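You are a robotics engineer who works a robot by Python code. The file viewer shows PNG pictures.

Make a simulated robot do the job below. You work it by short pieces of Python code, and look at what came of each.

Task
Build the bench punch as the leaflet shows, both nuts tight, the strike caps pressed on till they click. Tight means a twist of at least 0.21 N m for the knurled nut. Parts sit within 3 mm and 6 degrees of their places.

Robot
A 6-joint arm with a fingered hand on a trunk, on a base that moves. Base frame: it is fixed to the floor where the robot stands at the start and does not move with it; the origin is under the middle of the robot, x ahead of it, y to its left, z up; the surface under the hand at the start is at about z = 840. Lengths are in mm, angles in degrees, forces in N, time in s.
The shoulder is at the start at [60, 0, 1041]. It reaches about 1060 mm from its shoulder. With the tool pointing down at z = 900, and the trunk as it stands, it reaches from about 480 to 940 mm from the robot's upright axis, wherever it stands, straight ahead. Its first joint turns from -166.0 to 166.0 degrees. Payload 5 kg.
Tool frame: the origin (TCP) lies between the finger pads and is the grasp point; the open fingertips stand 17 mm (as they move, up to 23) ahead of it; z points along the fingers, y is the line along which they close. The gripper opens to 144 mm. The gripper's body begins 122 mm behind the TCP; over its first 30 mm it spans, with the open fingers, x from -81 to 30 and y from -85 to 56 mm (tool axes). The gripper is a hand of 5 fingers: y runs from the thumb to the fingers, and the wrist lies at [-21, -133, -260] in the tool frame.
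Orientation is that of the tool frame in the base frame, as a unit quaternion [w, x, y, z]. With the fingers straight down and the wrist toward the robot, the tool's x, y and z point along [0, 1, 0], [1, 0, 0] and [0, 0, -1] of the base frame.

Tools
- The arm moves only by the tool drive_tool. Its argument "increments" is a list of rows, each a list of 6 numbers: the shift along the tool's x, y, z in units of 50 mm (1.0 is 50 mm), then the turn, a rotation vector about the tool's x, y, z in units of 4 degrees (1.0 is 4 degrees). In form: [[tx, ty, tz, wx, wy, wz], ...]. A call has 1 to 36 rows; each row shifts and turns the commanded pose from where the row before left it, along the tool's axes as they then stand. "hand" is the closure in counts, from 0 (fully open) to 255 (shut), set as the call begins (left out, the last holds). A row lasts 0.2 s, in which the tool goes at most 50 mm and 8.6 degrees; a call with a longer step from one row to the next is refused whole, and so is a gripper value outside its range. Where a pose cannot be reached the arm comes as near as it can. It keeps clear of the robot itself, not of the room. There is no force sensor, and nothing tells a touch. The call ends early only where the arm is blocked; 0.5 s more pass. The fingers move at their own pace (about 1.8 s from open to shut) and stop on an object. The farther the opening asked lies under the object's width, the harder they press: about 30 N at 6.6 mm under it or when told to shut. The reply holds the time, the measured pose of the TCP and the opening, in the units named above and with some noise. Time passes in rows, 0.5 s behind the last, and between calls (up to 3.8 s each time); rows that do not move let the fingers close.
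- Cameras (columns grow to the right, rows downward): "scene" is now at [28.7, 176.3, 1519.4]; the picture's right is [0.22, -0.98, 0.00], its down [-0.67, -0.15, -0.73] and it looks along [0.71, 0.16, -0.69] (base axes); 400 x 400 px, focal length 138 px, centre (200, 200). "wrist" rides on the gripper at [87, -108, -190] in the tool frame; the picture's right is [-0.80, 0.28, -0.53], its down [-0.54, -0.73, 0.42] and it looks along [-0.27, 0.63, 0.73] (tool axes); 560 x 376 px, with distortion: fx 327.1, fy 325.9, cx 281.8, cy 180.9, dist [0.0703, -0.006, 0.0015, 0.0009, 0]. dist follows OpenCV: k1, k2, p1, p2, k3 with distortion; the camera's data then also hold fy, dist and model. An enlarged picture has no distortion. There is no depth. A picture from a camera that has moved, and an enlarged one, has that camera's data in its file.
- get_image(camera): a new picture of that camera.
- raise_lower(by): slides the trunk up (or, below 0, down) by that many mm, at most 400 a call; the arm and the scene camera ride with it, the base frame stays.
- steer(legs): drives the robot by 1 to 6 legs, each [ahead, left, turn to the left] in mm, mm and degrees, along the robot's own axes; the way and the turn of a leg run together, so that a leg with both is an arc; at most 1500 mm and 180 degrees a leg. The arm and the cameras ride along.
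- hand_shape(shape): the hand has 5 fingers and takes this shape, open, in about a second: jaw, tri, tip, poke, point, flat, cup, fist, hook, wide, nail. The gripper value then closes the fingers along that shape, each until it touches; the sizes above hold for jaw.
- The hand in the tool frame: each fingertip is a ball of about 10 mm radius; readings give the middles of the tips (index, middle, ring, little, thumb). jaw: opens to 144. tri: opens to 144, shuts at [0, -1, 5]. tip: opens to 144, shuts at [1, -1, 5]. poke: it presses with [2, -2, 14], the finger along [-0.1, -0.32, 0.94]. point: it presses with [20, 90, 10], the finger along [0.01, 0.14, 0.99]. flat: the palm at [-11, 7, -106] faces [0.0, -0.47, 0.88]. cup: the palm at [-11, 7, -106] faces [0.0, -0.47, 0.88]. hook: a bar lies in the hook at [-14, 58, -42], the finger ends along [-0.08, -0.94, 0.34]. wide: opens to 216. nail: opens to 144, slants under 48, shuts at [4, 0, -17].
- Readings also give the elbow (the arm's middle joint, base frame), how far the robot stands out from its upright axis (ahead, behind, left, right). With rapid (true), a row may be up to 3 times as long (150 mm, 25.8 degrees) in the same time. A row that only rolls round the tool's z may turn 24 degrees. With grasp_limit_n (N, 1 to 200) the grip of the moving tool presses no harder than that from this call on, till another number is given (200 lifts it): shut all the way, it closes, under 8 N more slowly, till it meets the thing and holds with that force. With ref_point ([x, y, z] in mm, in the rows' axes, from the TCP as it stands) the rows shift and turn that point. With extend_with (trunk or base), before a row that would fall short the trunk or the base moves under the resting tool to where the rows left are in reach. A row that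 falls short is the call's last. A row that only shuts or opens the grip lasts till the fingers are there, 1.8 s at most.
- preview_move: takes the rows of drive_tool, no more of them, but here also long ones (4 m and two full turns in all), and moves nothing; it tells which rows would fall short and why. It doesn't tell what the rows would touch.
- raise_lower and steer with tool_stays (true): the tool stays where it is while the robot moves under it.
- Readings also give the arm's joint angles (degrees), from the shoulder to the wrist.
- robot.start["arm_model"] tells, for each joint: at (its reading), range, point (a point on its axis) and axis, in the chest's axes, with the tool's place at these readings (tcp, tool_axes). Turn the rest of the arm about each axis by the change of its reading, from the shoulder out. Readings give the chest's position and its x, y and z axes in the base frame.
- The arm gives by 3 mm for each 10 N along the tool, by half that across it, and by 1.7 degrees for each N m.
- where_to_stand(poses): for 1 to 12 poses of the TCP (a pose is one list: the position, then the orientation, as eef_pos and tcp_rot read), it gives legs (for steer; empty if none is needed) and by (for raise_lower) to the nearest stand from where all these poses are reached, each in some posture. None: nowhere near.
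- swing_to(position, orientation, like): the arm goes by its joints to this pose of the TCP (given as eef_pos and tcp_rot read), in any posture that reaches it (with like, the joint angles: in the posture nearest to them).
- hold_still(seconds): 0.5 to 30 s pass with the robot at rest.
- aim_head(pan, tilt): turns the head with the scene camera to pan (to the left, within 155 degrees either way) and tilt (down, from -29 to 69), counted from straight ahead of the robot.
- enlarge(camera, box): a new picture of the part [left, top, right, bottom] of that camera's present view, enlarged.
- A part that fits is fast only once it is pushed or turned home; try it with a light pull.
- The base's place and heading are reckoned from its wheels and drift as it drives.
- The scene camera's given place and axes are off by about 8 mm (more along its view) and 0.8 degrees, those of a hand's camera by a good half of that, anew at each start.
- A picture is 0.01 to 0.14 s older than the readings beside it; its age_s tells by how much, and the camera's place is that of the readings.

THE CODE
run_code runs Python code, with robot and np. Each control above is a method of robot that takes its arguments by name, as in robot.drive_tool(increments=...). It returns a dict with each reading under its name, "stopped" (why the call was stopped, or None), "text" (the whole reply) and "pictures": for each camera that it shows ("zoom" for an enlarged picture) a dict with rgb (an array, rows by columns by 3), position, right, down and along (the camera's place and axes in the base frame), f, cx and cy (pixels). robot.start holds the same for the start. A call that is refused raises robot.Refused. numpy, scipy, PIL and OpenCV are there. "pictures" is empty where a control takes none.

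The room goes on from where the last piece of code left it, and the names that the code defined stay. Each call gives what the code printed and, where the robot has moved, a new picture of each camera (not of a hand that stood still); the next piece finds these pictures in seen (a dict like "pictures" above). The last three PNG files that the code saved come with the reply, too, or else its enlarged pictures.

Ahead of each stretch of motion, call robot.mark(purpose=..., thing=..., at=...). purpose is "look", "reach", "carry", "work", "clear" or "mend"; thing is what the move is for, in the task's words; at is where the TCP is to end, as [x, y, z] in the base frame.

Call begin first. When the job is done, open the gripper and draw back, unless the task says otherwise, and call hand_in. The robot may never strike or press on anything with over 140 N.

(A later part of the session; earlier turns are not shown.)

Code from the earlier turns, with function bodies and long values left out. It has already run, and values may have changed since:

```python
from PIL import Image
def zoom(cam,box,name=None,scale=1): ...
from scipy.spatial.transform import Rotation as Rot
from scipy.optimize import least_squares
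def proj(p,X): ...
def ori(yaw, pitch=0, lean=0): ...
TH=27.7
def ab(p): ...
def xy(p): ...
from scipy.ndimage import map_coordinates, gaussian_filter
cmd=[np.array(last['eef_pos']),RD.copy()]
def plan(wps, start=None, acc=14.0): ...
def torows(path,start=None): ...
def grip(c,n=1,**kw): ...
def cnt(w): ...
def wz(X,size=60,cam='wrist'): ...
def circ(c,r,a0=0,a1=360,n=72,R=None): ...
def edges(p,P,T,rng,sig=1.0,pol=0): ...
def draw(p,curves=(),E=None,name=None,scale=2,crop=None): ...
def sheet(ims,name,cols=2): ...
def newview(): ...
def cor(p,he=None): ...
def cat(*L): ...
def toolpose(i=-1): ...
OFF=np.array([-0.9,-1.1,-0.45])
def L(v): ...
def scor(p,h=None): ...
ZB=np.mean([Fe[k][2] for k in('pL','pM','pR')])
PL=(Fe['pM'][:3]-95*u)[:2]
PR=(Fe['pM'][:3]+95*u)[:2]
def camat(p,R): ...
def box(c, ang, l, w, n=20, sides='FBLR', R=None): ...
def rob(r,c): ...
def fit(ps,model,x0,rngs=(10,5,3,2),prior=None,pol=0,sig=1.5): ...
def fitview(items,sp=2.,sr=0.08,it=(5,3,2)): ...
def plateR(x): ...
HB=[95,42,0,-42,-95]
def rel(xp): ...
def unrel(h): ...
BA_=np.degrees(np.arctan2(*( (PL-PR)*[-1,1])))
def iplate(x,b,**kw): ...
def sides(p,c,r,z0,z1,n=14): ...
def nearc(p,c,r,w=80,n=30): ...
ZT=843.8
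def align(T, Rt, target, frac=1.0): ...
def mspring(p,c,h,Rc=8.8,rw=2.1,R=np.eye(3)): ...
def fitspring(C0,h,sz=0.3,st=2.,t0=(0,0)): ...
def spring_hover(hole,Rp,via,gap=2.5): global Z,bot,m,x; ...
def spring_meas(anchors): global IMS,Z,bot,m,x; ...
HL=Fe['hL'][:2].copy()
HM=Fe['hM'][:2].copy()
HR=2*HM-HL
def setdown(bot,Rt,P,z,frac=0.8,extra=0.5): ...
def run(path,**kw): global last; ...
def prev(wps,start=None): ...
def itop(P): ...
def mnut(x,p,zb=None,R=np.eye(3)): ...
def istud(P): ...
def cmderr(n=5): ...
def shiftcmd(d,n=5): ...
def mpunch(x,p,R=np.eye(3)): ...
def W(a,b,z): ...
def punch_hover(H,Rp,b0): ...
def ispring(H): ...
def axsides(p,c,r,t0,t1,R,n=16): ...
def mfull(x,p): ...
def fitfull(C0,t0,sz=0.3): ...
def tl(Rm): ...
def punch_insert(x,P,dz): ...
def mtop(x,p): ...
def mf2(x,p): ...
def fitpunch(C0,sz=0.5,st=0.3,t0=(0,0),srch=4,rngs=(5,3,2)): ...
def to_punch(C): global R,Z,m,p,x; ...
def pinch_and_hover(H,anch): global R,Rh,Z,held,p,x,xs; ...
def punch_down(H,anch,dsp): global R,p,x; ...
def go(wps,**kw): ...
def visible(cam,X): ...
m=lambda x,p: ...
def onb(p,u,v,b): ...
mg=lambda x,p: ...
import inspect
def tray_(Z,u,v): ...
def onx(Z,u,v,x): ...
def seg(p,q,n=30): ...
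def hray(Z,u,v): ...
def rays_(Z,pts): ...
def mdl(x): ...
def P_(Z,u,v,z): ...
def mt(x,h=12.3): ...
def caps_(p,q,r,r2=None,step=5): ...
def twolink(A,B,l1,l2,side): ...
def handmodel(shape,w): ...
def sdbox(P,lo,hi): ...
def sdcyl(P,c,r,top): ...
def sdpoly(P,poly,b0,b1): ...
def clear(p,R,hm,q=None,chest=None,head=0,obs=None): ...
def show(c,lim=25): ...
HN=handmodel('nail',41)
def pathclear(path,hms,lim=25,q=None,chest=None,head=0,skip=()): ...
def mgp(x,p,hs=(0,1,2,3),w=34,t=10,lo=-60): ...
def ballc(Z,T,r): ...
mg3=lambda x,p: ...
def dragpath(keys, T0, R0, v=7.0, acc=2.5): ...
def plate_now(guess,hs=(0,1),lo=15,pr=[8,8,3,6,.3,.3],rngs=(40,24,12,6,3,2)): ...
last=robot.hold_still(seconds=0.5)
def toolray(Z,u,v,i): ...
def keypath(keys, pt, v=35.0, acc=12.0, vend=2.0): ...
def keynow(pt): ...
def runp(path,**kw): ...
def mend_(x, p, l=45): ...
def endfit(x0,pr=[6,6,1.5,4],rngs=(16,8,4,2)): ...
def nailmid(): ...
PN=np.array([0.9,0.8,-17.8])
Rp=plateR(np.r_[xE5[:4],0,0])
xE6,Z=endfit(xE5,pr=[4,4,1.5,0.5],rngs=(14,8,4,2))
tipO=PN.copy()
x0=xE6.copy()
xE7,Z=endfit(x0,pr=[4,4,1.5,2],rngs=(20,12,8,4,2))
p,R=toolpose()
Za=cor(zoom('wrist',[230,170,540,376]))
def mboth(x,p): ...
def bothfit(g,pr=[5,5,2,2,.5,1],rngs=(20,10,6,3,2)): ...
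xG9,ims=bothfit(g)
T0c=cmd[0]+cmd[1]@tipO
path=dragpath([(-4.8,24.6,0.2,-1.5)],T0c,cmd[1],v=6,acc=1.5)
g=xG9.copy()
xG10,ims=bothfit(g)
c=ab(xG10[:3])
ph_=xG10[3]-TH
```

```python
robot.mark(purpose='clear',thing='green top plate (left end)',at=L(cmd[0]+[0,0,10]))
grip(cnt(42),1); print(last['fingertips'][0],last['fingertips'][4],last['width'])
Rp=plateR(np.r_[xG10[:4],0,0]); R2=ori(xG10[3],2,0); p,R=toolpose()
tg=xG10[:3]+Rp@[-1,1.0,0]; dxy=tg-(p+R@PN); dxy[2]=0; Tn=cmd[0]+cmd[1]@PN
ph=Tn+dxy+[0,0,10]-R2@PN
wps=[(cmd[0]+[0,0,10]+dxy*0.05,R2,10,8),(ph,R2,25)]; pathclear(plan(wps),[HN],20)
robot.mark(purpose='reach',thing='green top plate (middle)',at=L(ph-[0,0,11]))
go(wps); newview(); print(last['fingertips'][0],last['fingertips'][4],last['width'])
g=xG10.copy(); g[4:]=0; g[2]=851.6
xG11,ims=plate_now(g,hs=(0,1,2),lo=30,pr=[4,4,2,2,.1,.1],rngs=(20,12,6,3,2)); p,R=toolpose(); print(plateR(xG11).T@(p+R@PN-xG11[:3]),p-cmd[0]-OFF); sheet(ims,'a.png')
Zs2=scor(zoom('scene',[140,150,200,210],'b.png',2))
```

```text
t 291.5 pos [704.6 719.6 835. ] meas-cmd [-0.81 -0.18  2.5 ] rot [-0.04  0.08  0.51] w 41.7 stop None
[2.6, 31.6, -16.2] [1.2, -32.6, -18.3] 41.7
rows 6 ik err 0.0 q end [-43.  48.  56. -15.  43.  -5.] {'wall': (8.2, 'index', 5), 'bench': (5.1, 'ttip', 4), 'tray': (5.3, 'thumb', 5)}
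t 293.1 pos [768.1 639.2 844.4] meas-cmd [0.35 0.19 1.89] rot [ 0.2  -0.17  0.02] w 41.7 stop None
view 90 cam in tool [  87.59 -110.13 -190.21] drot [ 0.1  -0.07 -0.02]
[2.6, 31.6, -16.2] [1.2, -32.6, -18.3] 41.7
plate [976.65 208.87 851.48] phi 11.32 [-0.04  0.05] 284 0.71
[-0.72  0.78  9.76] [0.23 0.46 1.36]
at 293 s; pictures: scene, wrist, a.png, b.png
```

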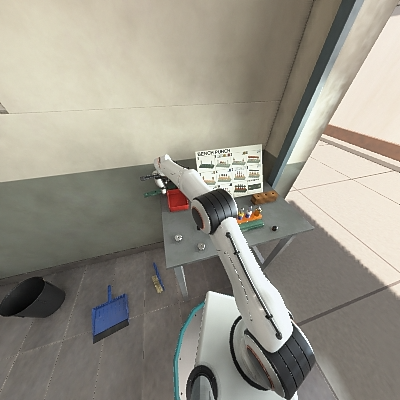

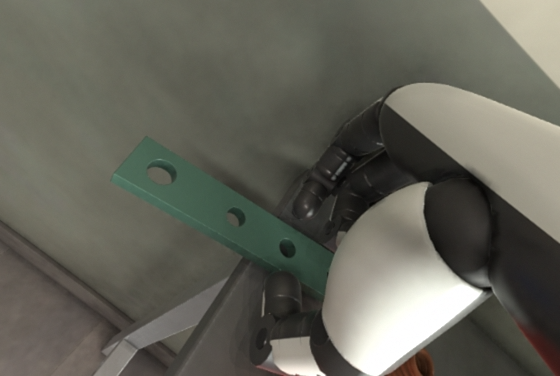

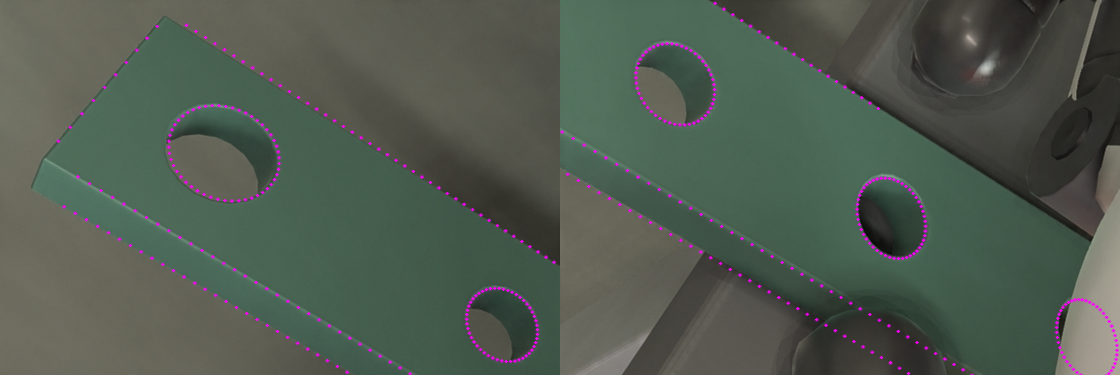

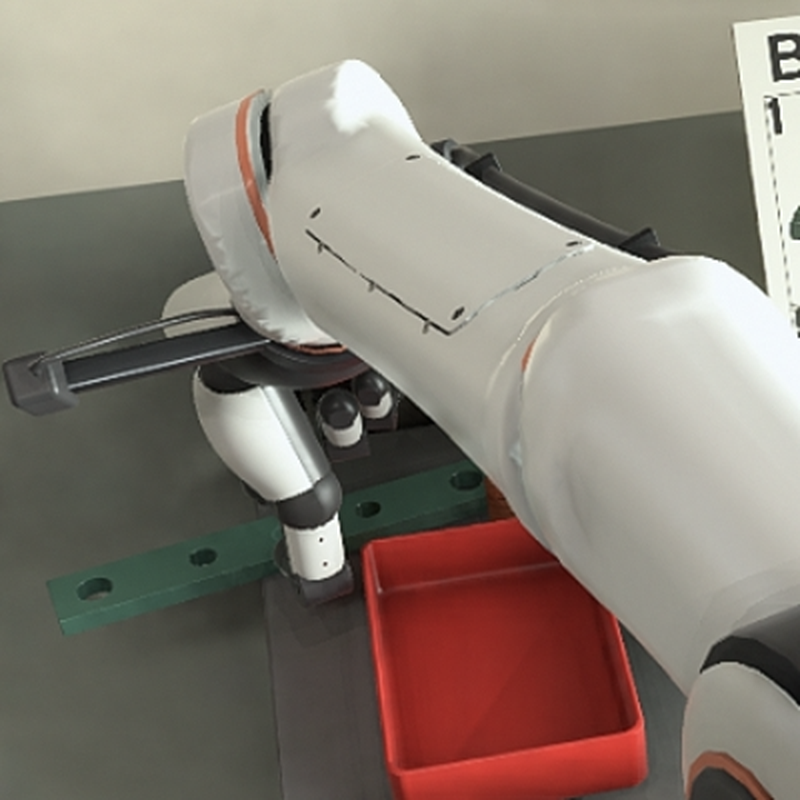

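```python
Rp=plateR(np.r_[xG11[:4],0,0]); R2=ori(TH+11.6,1.6,0); p,R=toolpose()
tgt=xG11[:3]+Rp@[0.2,-1.0,-3.0]; pe=cmd[0]+(tgt-R2@PN)-p; print(ab(pe-cmd[0]))
go([(pe+[0,0,6],R2,5,3),(pe,R2,3)]); print(last['fingertips'][0],last['fingertips'][4])
grip(255,2,grasp_limit_n=14); print(last['fingertips'][0],last['fingertips'][4],last['width'])
robot.mark(purpose='carry',thing='green top plate',at=L(np.r_[HM,975]))
go([(pe+[0,0,13],None,3)]); newview(); print(last['fingertips'][0],last['fingertips'][4],last['width'])
g=xG11.copy(); g[2]+=9
xG12,ims=plate_now(g,hs=(0,1,2),lo=30,pr=[4,4,4,2,3,3],rngs=(40,20,12,6,3,2)); p,R=toolpose(); print('in tool',R.T@(xG12[:3]-p),p-cmd[0]-OFF); sheet(ims,'a.png')
Zs2=scor(zoom('scene',[140,150,200,210],'b.png',2))
```

```text
[  1.01  -1.65 -12.75]
t 294.2 pos [767.5 637.5 834.8] meas-cmd [-1.91 -0.52  5.05] rot [-0.06 -0.23  0.13] w 41.9 stop None
[2.6, 31.6, -16.2] [1.2, -32.6, -18.3]
t 295.1 pos [767.8 637.2 834.3] meas-cmd [-1.61 -0.82  4.55] rot [-0.06 -0.23  0.13] w 33.3 stop None
[2.8, 27.8, -16.2] [2.6, -26.2, -18.2] 33.3
t 296.6 pos [768.6 637.6 844.4] meas-cmd [-0.81 -0.42  1.65] rot [-0.06 -0.23  0.13] w 27.6 stop None
view 91 cam in tool [  88.26 -107.89 -190.06] drot [0.04 0.1  0.07]
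[2.8, 22.6, -16.4] [2.3, -25.9, -17.4] 27.6
plate [975.69 209.15 861.17] phi 12.46 [-0.52  1.56] 316 0.33
in tool [  1.89  -0.15 -17.8 ] [-0.13  0.75  1.08]
at 297 s; pictures: scene, wrist, a.png, b.png
```

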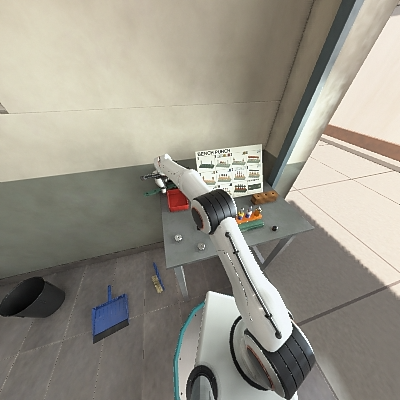

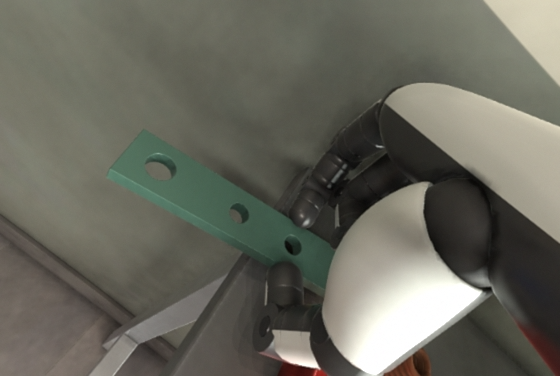

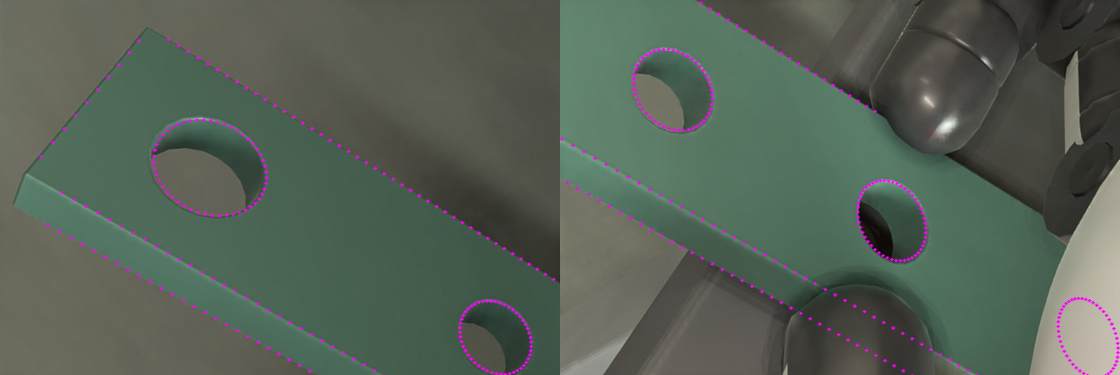

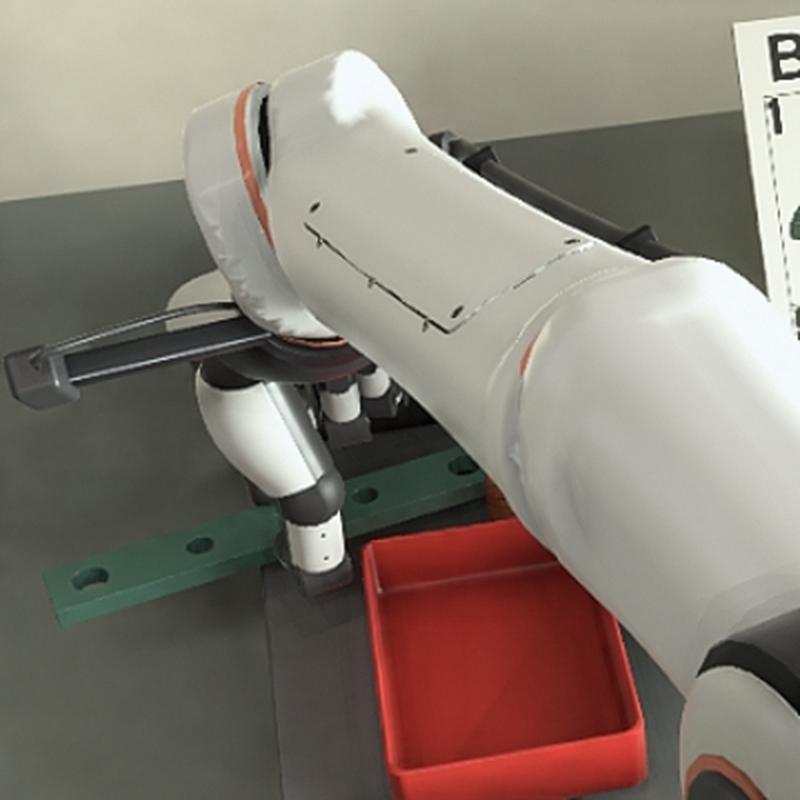

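```python
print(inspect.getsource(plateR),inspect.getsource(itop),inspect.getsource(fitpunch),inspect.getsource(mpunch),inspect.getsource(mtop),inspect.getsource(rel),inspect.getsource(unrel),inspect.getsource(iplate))
Zp=scor(wz(np.r_[HM,950],60,cam='scene')); 
cur=[istud(PL)[2](Zp),istud(PR)[2](Zp)]+[circ([*H,975],4.5,n=16) for H in (HL,HM,HR)]
draw(Zp,cur,scale=3,name='a.png'); Image.fromarray(Zp['rgb']).resize((1200,1200),Image.LANCZOS).save('b.png')
```

```text
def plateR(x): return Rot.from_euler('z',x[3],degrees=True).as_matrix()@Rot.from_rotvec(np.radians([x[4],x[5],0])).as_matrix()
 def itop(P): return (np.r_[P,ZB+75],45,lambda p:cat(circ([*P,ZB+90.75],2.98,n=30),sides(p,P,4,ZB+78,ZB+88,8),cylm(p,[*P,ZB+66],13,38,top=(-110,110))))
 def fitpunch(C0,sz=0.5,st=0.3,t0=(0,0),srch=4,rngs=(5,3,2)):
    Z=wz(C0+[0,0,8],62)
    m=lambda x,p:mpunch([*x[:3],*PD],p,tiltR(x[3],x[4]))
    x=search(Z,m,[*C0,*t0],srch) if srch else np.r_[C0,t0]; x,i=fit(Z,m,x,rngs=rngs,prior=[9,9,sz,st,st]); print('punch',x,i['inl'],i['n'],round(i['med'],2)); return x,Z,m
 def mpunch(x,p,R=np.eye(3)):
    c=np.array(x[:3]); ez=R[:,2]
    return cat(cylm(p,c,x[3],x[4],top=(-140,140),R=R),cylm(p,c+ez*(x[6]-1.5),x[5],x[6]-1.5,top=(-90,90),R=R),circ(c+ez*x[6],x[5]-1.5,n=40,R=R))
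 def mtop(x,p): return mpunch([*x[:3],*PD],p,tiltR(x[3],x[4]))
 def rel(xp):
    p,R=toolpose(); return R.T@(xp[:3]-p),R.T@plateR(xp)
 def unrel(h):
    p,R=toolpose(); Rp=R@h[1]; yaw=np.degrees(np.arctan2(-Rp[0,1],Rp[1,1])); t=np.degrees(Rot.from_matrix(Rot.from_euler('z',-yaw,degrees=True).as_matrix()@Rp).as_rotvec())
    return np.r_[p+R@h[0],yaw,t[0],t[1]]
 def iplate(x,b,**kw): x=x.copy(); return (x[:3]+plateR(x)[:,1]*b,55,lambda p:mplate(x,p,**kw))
at 297 s; pictures: a.png, b.png
```

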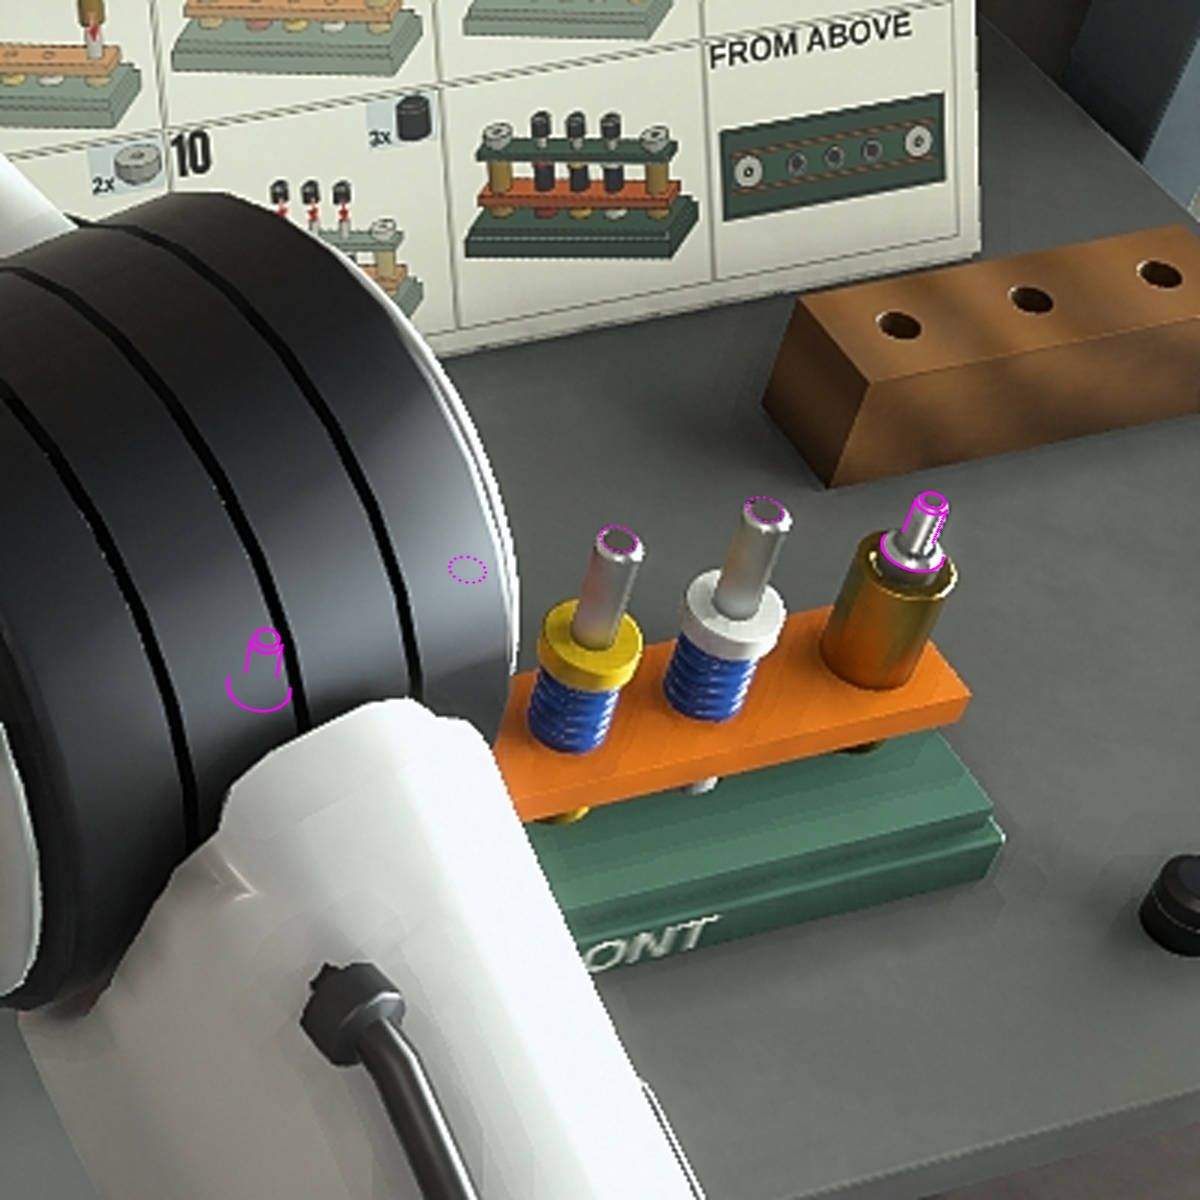

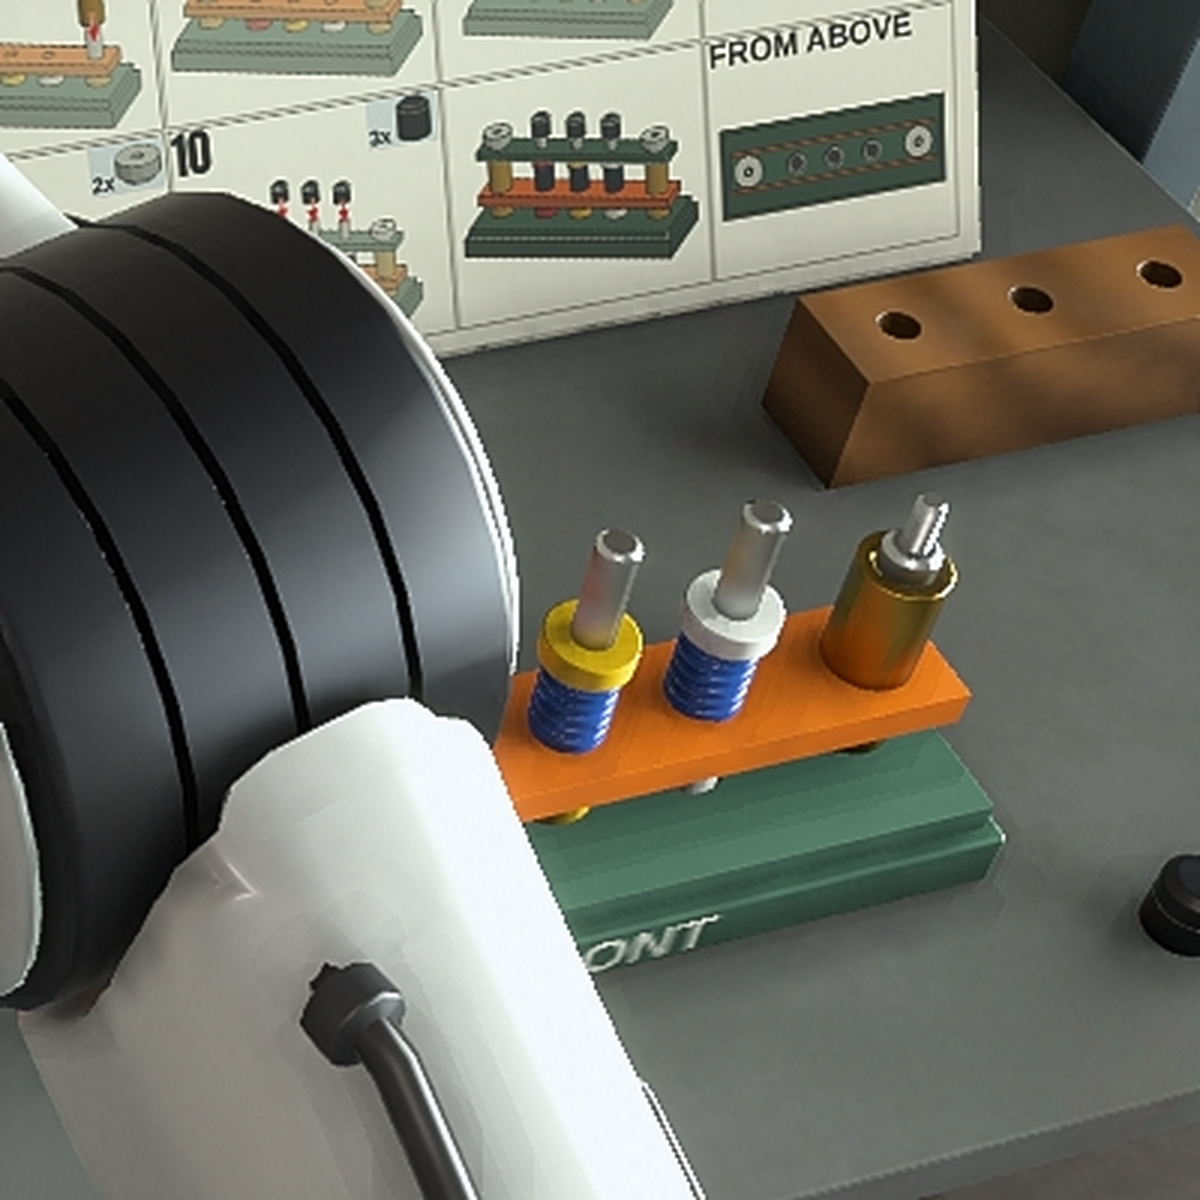

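```python
hP=rel(xG12); PP=hP[0].copy(); k0=keynow(PP); print(k0)
hm_=ab(np.r_[HM,0])
keys=[k0,k0+[0.3,0.5,30,0,0,0],[955,203,925,9,1,0],[830,165,962,3,0.3,0],[680,60,992,0,0,0],[600,-90,1003,BA_-TH-0.8,0,0],[hm_[0],hm_[1],999,BA_-TH-0.8,0,0]]
path=keypath(keys,PP,v=32,acc=7)
HP=handmodel('nail',28); Sx=np.array(caps_([PP[0]-112,-9,PP[2]+5],[PP[0]+112,-9,PP[2]+5],8)+caps_([PP[0]-112,9,PP[2]+5],[PP[0]+112,9,PP[2]+5],8)); HP=(np.r_[HP[0],Sx],np.r_[HP[1],['plate']*len(Sx)])
pathclear(path[3:],[HP],40); print(robot.preview_move(increments=torows(path))['text'][:200])
```

```text
[976.8  208.96 860.54  11.6    1.6   -0.  ]
rows 21 ik err 0.0 q end [ -0. -21. 124.   8.  53. -52.] {'wall': (23.5, 'index', 0), 'tray': (37.0, 'plate', 0), 'spr1': (32.4, 'plate', 0)}
every row is in reach
fingertips at the last pose, as now bent (base frame): [[609.0, 146.0, 999.0], [593.0, 121.0, 1065.0], [601.0, 98.0, 1075.0], [607.0, 82.0, 1082.0], [566.0, 124.0, 1000.0]]
at 297 s; pictures: scene, wrist
```

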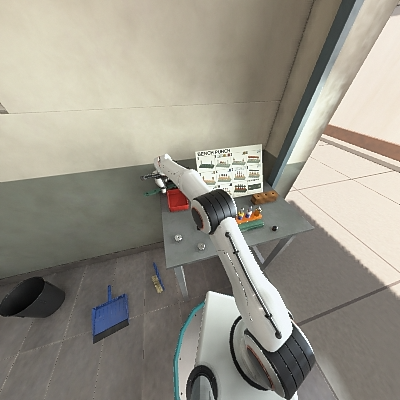

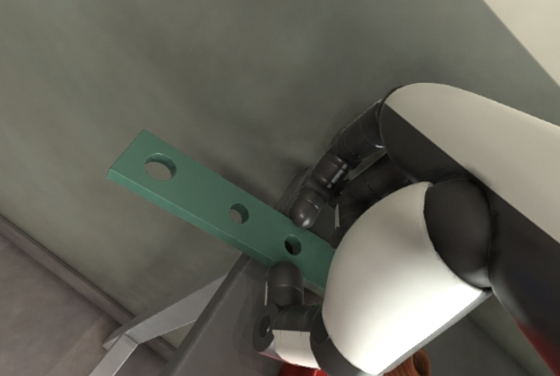

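```python
keys=[k0,k0+[0.3,0.5,30,0,0,0],[955,203,925,9,1,0],[830,165,965,3,0.3,0],[680,60,1000,0,0,0],[600,-90,1008,BA_-TH-0.8,0,0],[hm_[0],hm_[1],1000,BA_-TH-0.8,0,0]]
path=keypath(keys,PP,v=32,acc=7)
runp(path); newview(); print(last['fingertips'][0],last['fingertips'][4],last['width'])
g=unrel(hP); print(g)
xP,ims=plate_now(g,hs=(0,1,2),lo=30,pr=[4,4,4,2,3,3],rngs=(40,20,12,6,3,2)); p,R=toolpose(); print('in tool',R.T@(xP[:3]-p),p-cmd[0]-OFF); sheet(ims,'a.png')
Zp=scor(wz(np.r_[HM,970],90,cam='scene')); Image.fromarray(Zp['rgb']).resize((1000,1000),Image.LANCZOS).save('b.png')
```

```text
t 302.4 pos [589.8 134.2 984.5] meas-cmd [0.44 0.15 2.3 ] rot [-0.08 -0.35  0.18] w 26.5 stop None
view 92 cam in tool [  85.65 -109.84 -188.48] drot [-0.02  0.15 -0.05]
[2.8, 22.6, -16.4] [4.3, -25.4, -17.9] 26.5
[ 587.77  134.54 1000.45   27.39   -0.58    3.11]
plate [ 582.65 -153.29  999.89] phi -1.78 [-1.82  2.37] 321 0.23
in tool [  2.7   -0.46 -17.24] [ 0.35 -0.07  0.9 ]
at 302 s; pictures: scene, wrist, a.png, b.png
```

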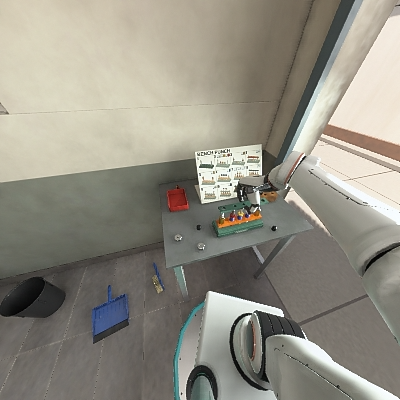

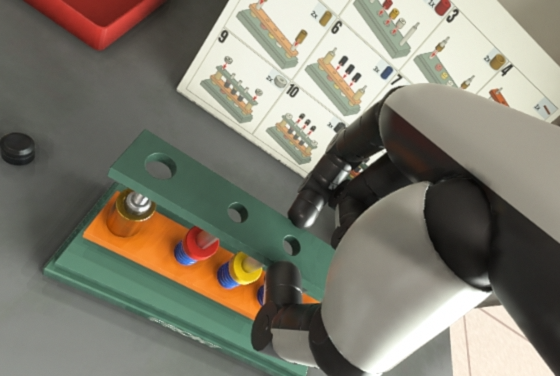

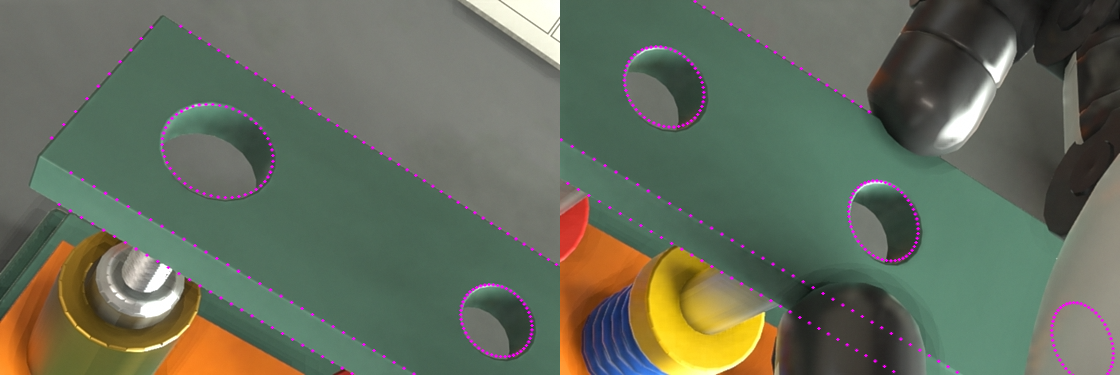

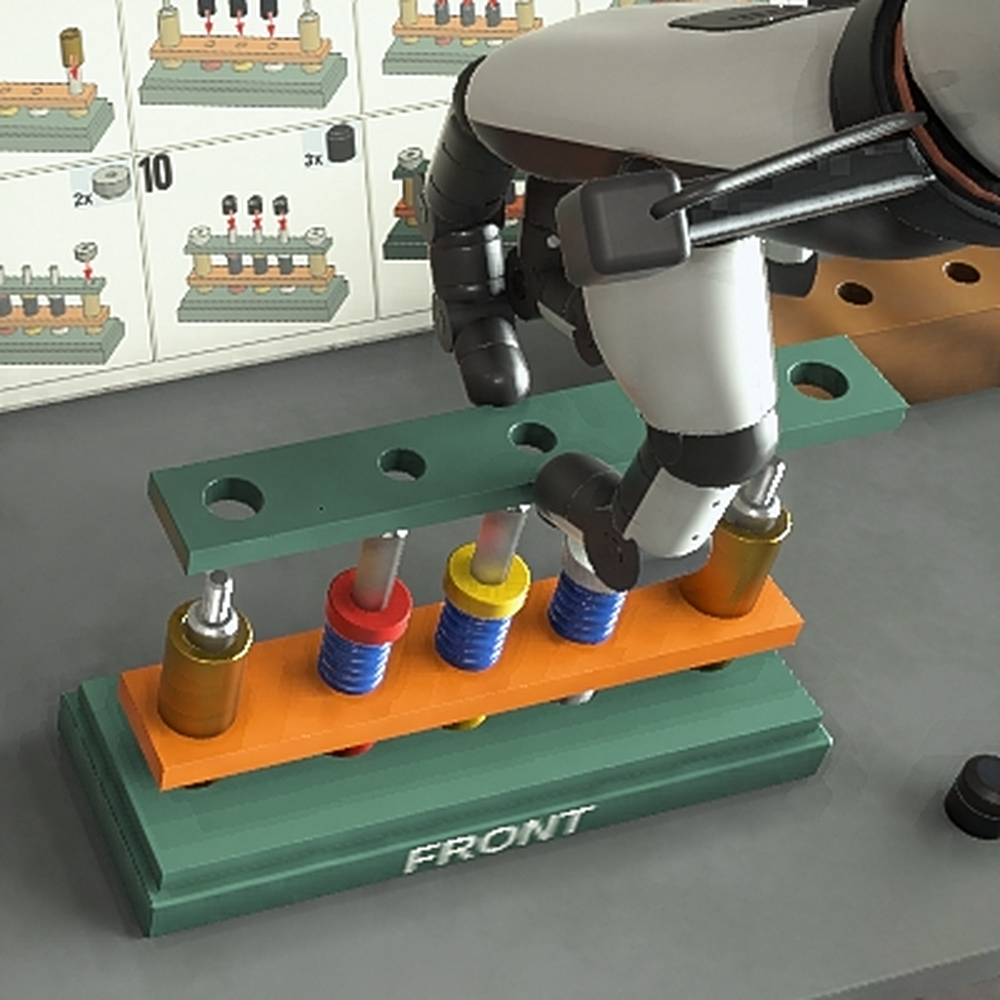

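```python
def anchor(Zs,models,sp=1.5,sr=0.1,it=(8,4,2)):
    D=np.zeros(6)
    def cams(D): return [scor(Z,D) for Z in Zs]
    for Z in Zs: Z['_f']=gaussian_filter(Z['rgb'].astype(float),(1,1,0))
    for rg in it:
        cs=cams(D); E=[edges(c,*m(c),rg) for c,m in zip(cs,models)]
        def g(D):
            cs=cams(D); return np.concatenate([(((proj(c,m(c)[0])-e)*n).sum(1))[ok] for c,m,(e,n,ok) in zip(cs,models,E)])
        D=least_squares(lambda D:np.r_[rob(g(D),max(.7,rg/4))/3,D[:3]/sr,D[3:]/sp],D).x
    r=g(D); print('anchor',D,(abs(r)<1).sum(),len(r)); return D
Sl=scor(wz(np.r_[HL+[-10,18],965],40,cam='scene')); Sr=scor(wz(np.r_[HR+[12,-22],965],40,cam='scene'))
mL,mR=istud(PL)[2],istud(PR)[2]
DS=anchor([Sl,Sr],[mL,mR],it=(5,3,2)); Sl,Sr=scor(Sl,DS),scor(Sr,DS)
msh=lambda p:cat(sides(p,PL,3.95,ZB+76,ZB+84,10),nearc(p,[*PL,ZB+71.75],8,110,50),sides(p,PL,8,ZB+67,ZB+71,6))
ims=fitview([(np.r_[PL,ZB+75],40,msh)],it=(8,4,2),sp=0.8)
def mall(x,p):
    Rp=plateR(x); c=x[:3]; rs=(8.6,6.68,6.68,6.68,8.6)
    return cat(*[circ(c+HB[k]*Rp[:,1],rs[k],n=40,R=Rp) for k in (0,1,2,4)],box(c+65*Rp[:,1],0,100,34,n=20,sides='FBL',R=Rp),box(c+65*Rp[:,1]-10*Rp[:,2],0,100,34,n=20,sides='F',R=Rp),box(c-98*Rp[:,1],0,34,34,n=8,sides='FB',R=Rp))
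def platefit2(g):
    Rp=plateR(g); Zw=[wz(g[:3]+Rp[:,1]*b,60) for b in (85,15)]
    x,i=fit(Zw+[Sl,Sr],mall,g,rngs=(8,5,3,2),prior=[3,3,3,2,3,3]); print('plate-target',ab(x[:3]-np.r_[HM,0]),'dyaw',round(x[3]-BA_,2),x[4:],i['inl'],round(i['med'],2))
    return x,[draw(Z,[mall(x,Z)],scale=1) for Z in Zw]+[draw(Z,[mall(x,Z),mL(Z),mR(Z)],scale=1.4) for Z in (Sl,Sr)]
xP2,ims2=platefit2(xP); sheet(ims+ims2,'a.png')
```

```text
anchor [ 0.03  0.   -0.02  0.09  0.38  0.18] 172 238
view fit [ 0.01 -0.01  0.    0.16  0.23  0.29] inl 71 77
plate-target [  -1.28   -0.52 1000.24] dyaw -1.65 [-1.98  2.09] 795 0.28
at 302 s; pictures: a.png
```

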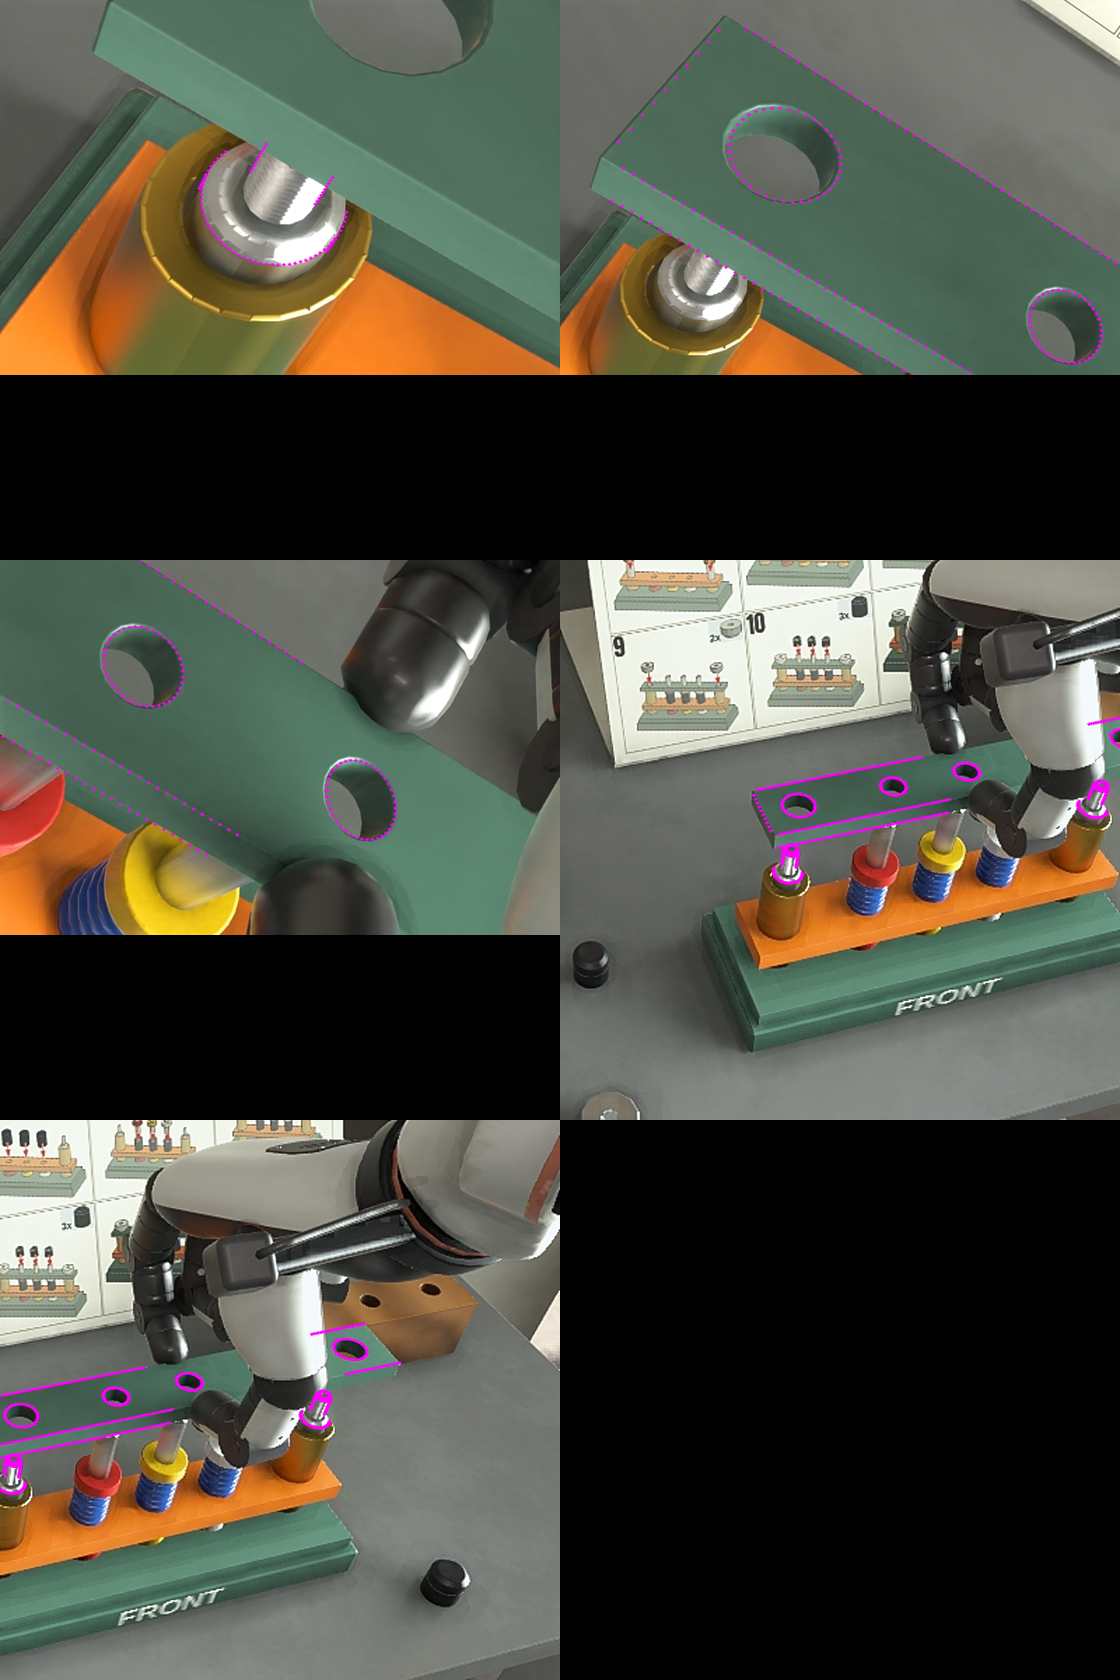

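```python
def plate_to(x,z,frac=1.0,ftilt=1.0):
    xe=x.copy(); Rt=Rot.from_euler('z',(x[3]-BA_)*frac,degrees=True).as_matrix()@Rot.from_euler('z',BA_,degrees=True).as_matrix()@Rot.from_rotvec(np.radians([x[4]*ftilt,x[5]*ftilt,0])).as_matrix()@Rot.from_euler('z',-BA_,degrees=True).as_matrix()
    return align(x[:3],Rt,np.r_[x[:2]+(HM-x[:2])*frac,z])
def measure_plate(g):
    global Sl,Sr
    Sl=scor(wz(np.r_[HL+[-5,10],965],40,cam='scene')); Sr=scor(wz(np.r_[HR+[5,-10],965],40,cam='scene'))
    Sl,Sr=scor(Sl,DS),scor(Sr,DS)
    return platefit2(g)
t1,Rn=plate_to(xP2,988.0); print(ab(t1-cmd[0]))
hP=rel(xP2)
go([(t1+[0,0,4],Rn,5,2),(t1,Rn,3)]); newview()
ims=fitview([(np.r_[PL,ZB+75],40,lambda p:cat(nearc(p,[*PL,ZB+71.75],8,70,40),sides(p,PL,8,ZB+67,ZB+71,6)))],it=(6,4,2),sp=0.5)
xP3,ims2=measure_plate(unrel(hP)); sheet([ims[0],ims2[0],ims2[1]],'a.png'); draw(Sr,[mall(xP3,Sr)],scale=3,name='b.png');None
```

```text
[  1.97   1.13 -12.26]
t 303.8 pos [590.2 135.5 971.2] meas-cmd [-0.38 -0.47  1.25] rot [-0.1   0.19 -0.13] w 26.5 stop None
view 93 cam in tool [  86.84 -107.76 -190.25] drot [ 0.09 -0.01  0.04]
view fit [ 0.   -0.05 -0.01  0.45 -0.04  0.2 ] inl 45 52
plate-target [  0.25   0.07 988.93] dyaw -0.01 [0.55 0.94] 839 0.32
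at 304 s; pictures: scene, wrist, a.png, b.png
```

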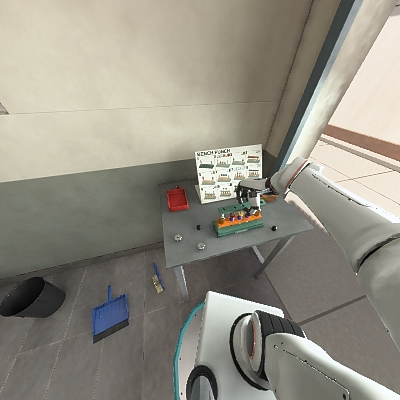

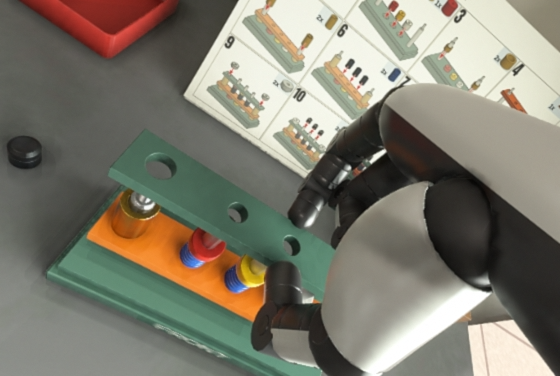

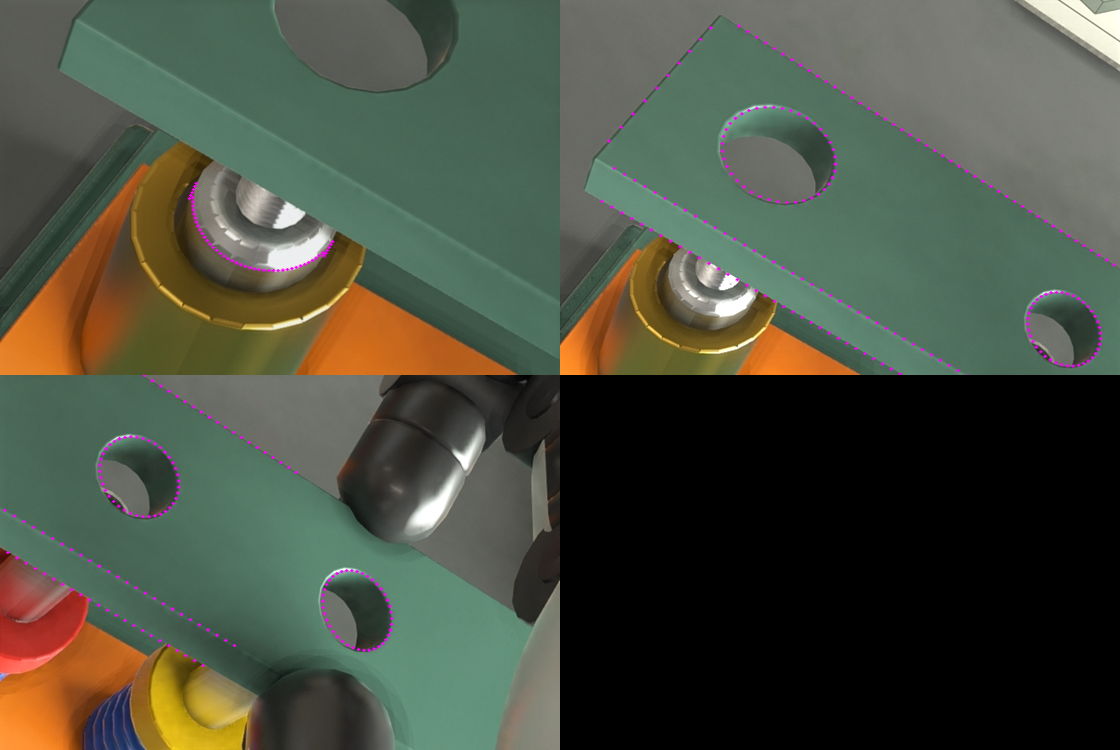

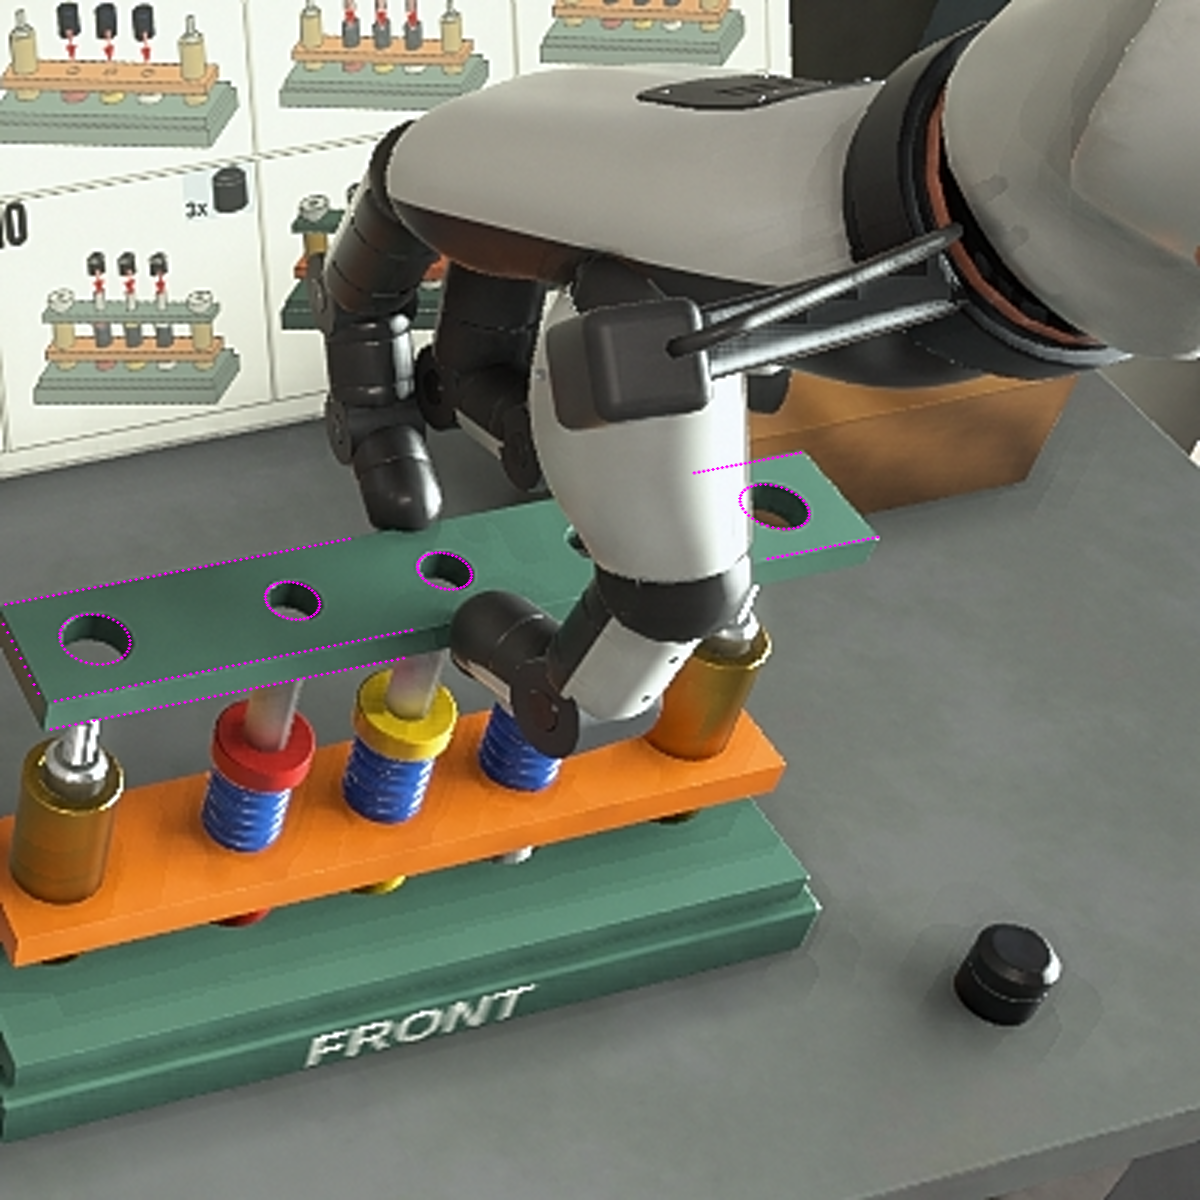

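```python
t1,Rn=plate_to(xP3,970.0,frac=0.8,ftilt=0.6); t1=t1+xy((-0.2,-0.3,0)); print(ab(t1-cmd[0])); hP=rel(xP3)
go([(t1+[0,0,16.5],Rn,2,0),(t1,Rn,2.5)]); newview(); print(last['fingertips'][0],last['fingertips'][4],last['width'])
xP4,ims2=measure_plate(unrel(hP)); print('in tool',rel(xP4)[0],hP[0]); sheet([ims2[0],ims2[1]],'a.png'); draw(Sr,[],scale=3,name='b.png');None
```

```text
[ -0.22  -0.46 -18.9 ]
t 306.1 pos [591.9 134.2 952. ] meas-cmd [ 1.3  -1.26  0.96] rot [ 0.01 -0.15 -0.  ] w 26.3 stop None
view 94 cam in tool [  87.97 -110.15 -189.93] drot [ 0.06  0.03 -0.05]
[2.8, 22.6, -16.4] [4.3, -25.4, -17.9] 26.3
plate-target [ -0.62  -0.51 968.82] dyaw 0.24 [0.19 0.05] 864 0.32
in tool [  2.13  -0.68 -17.5 ] [  2.26  -1.01 -18.07]
at 306 s; pictures: scene, wrist, a.png, b.png
```

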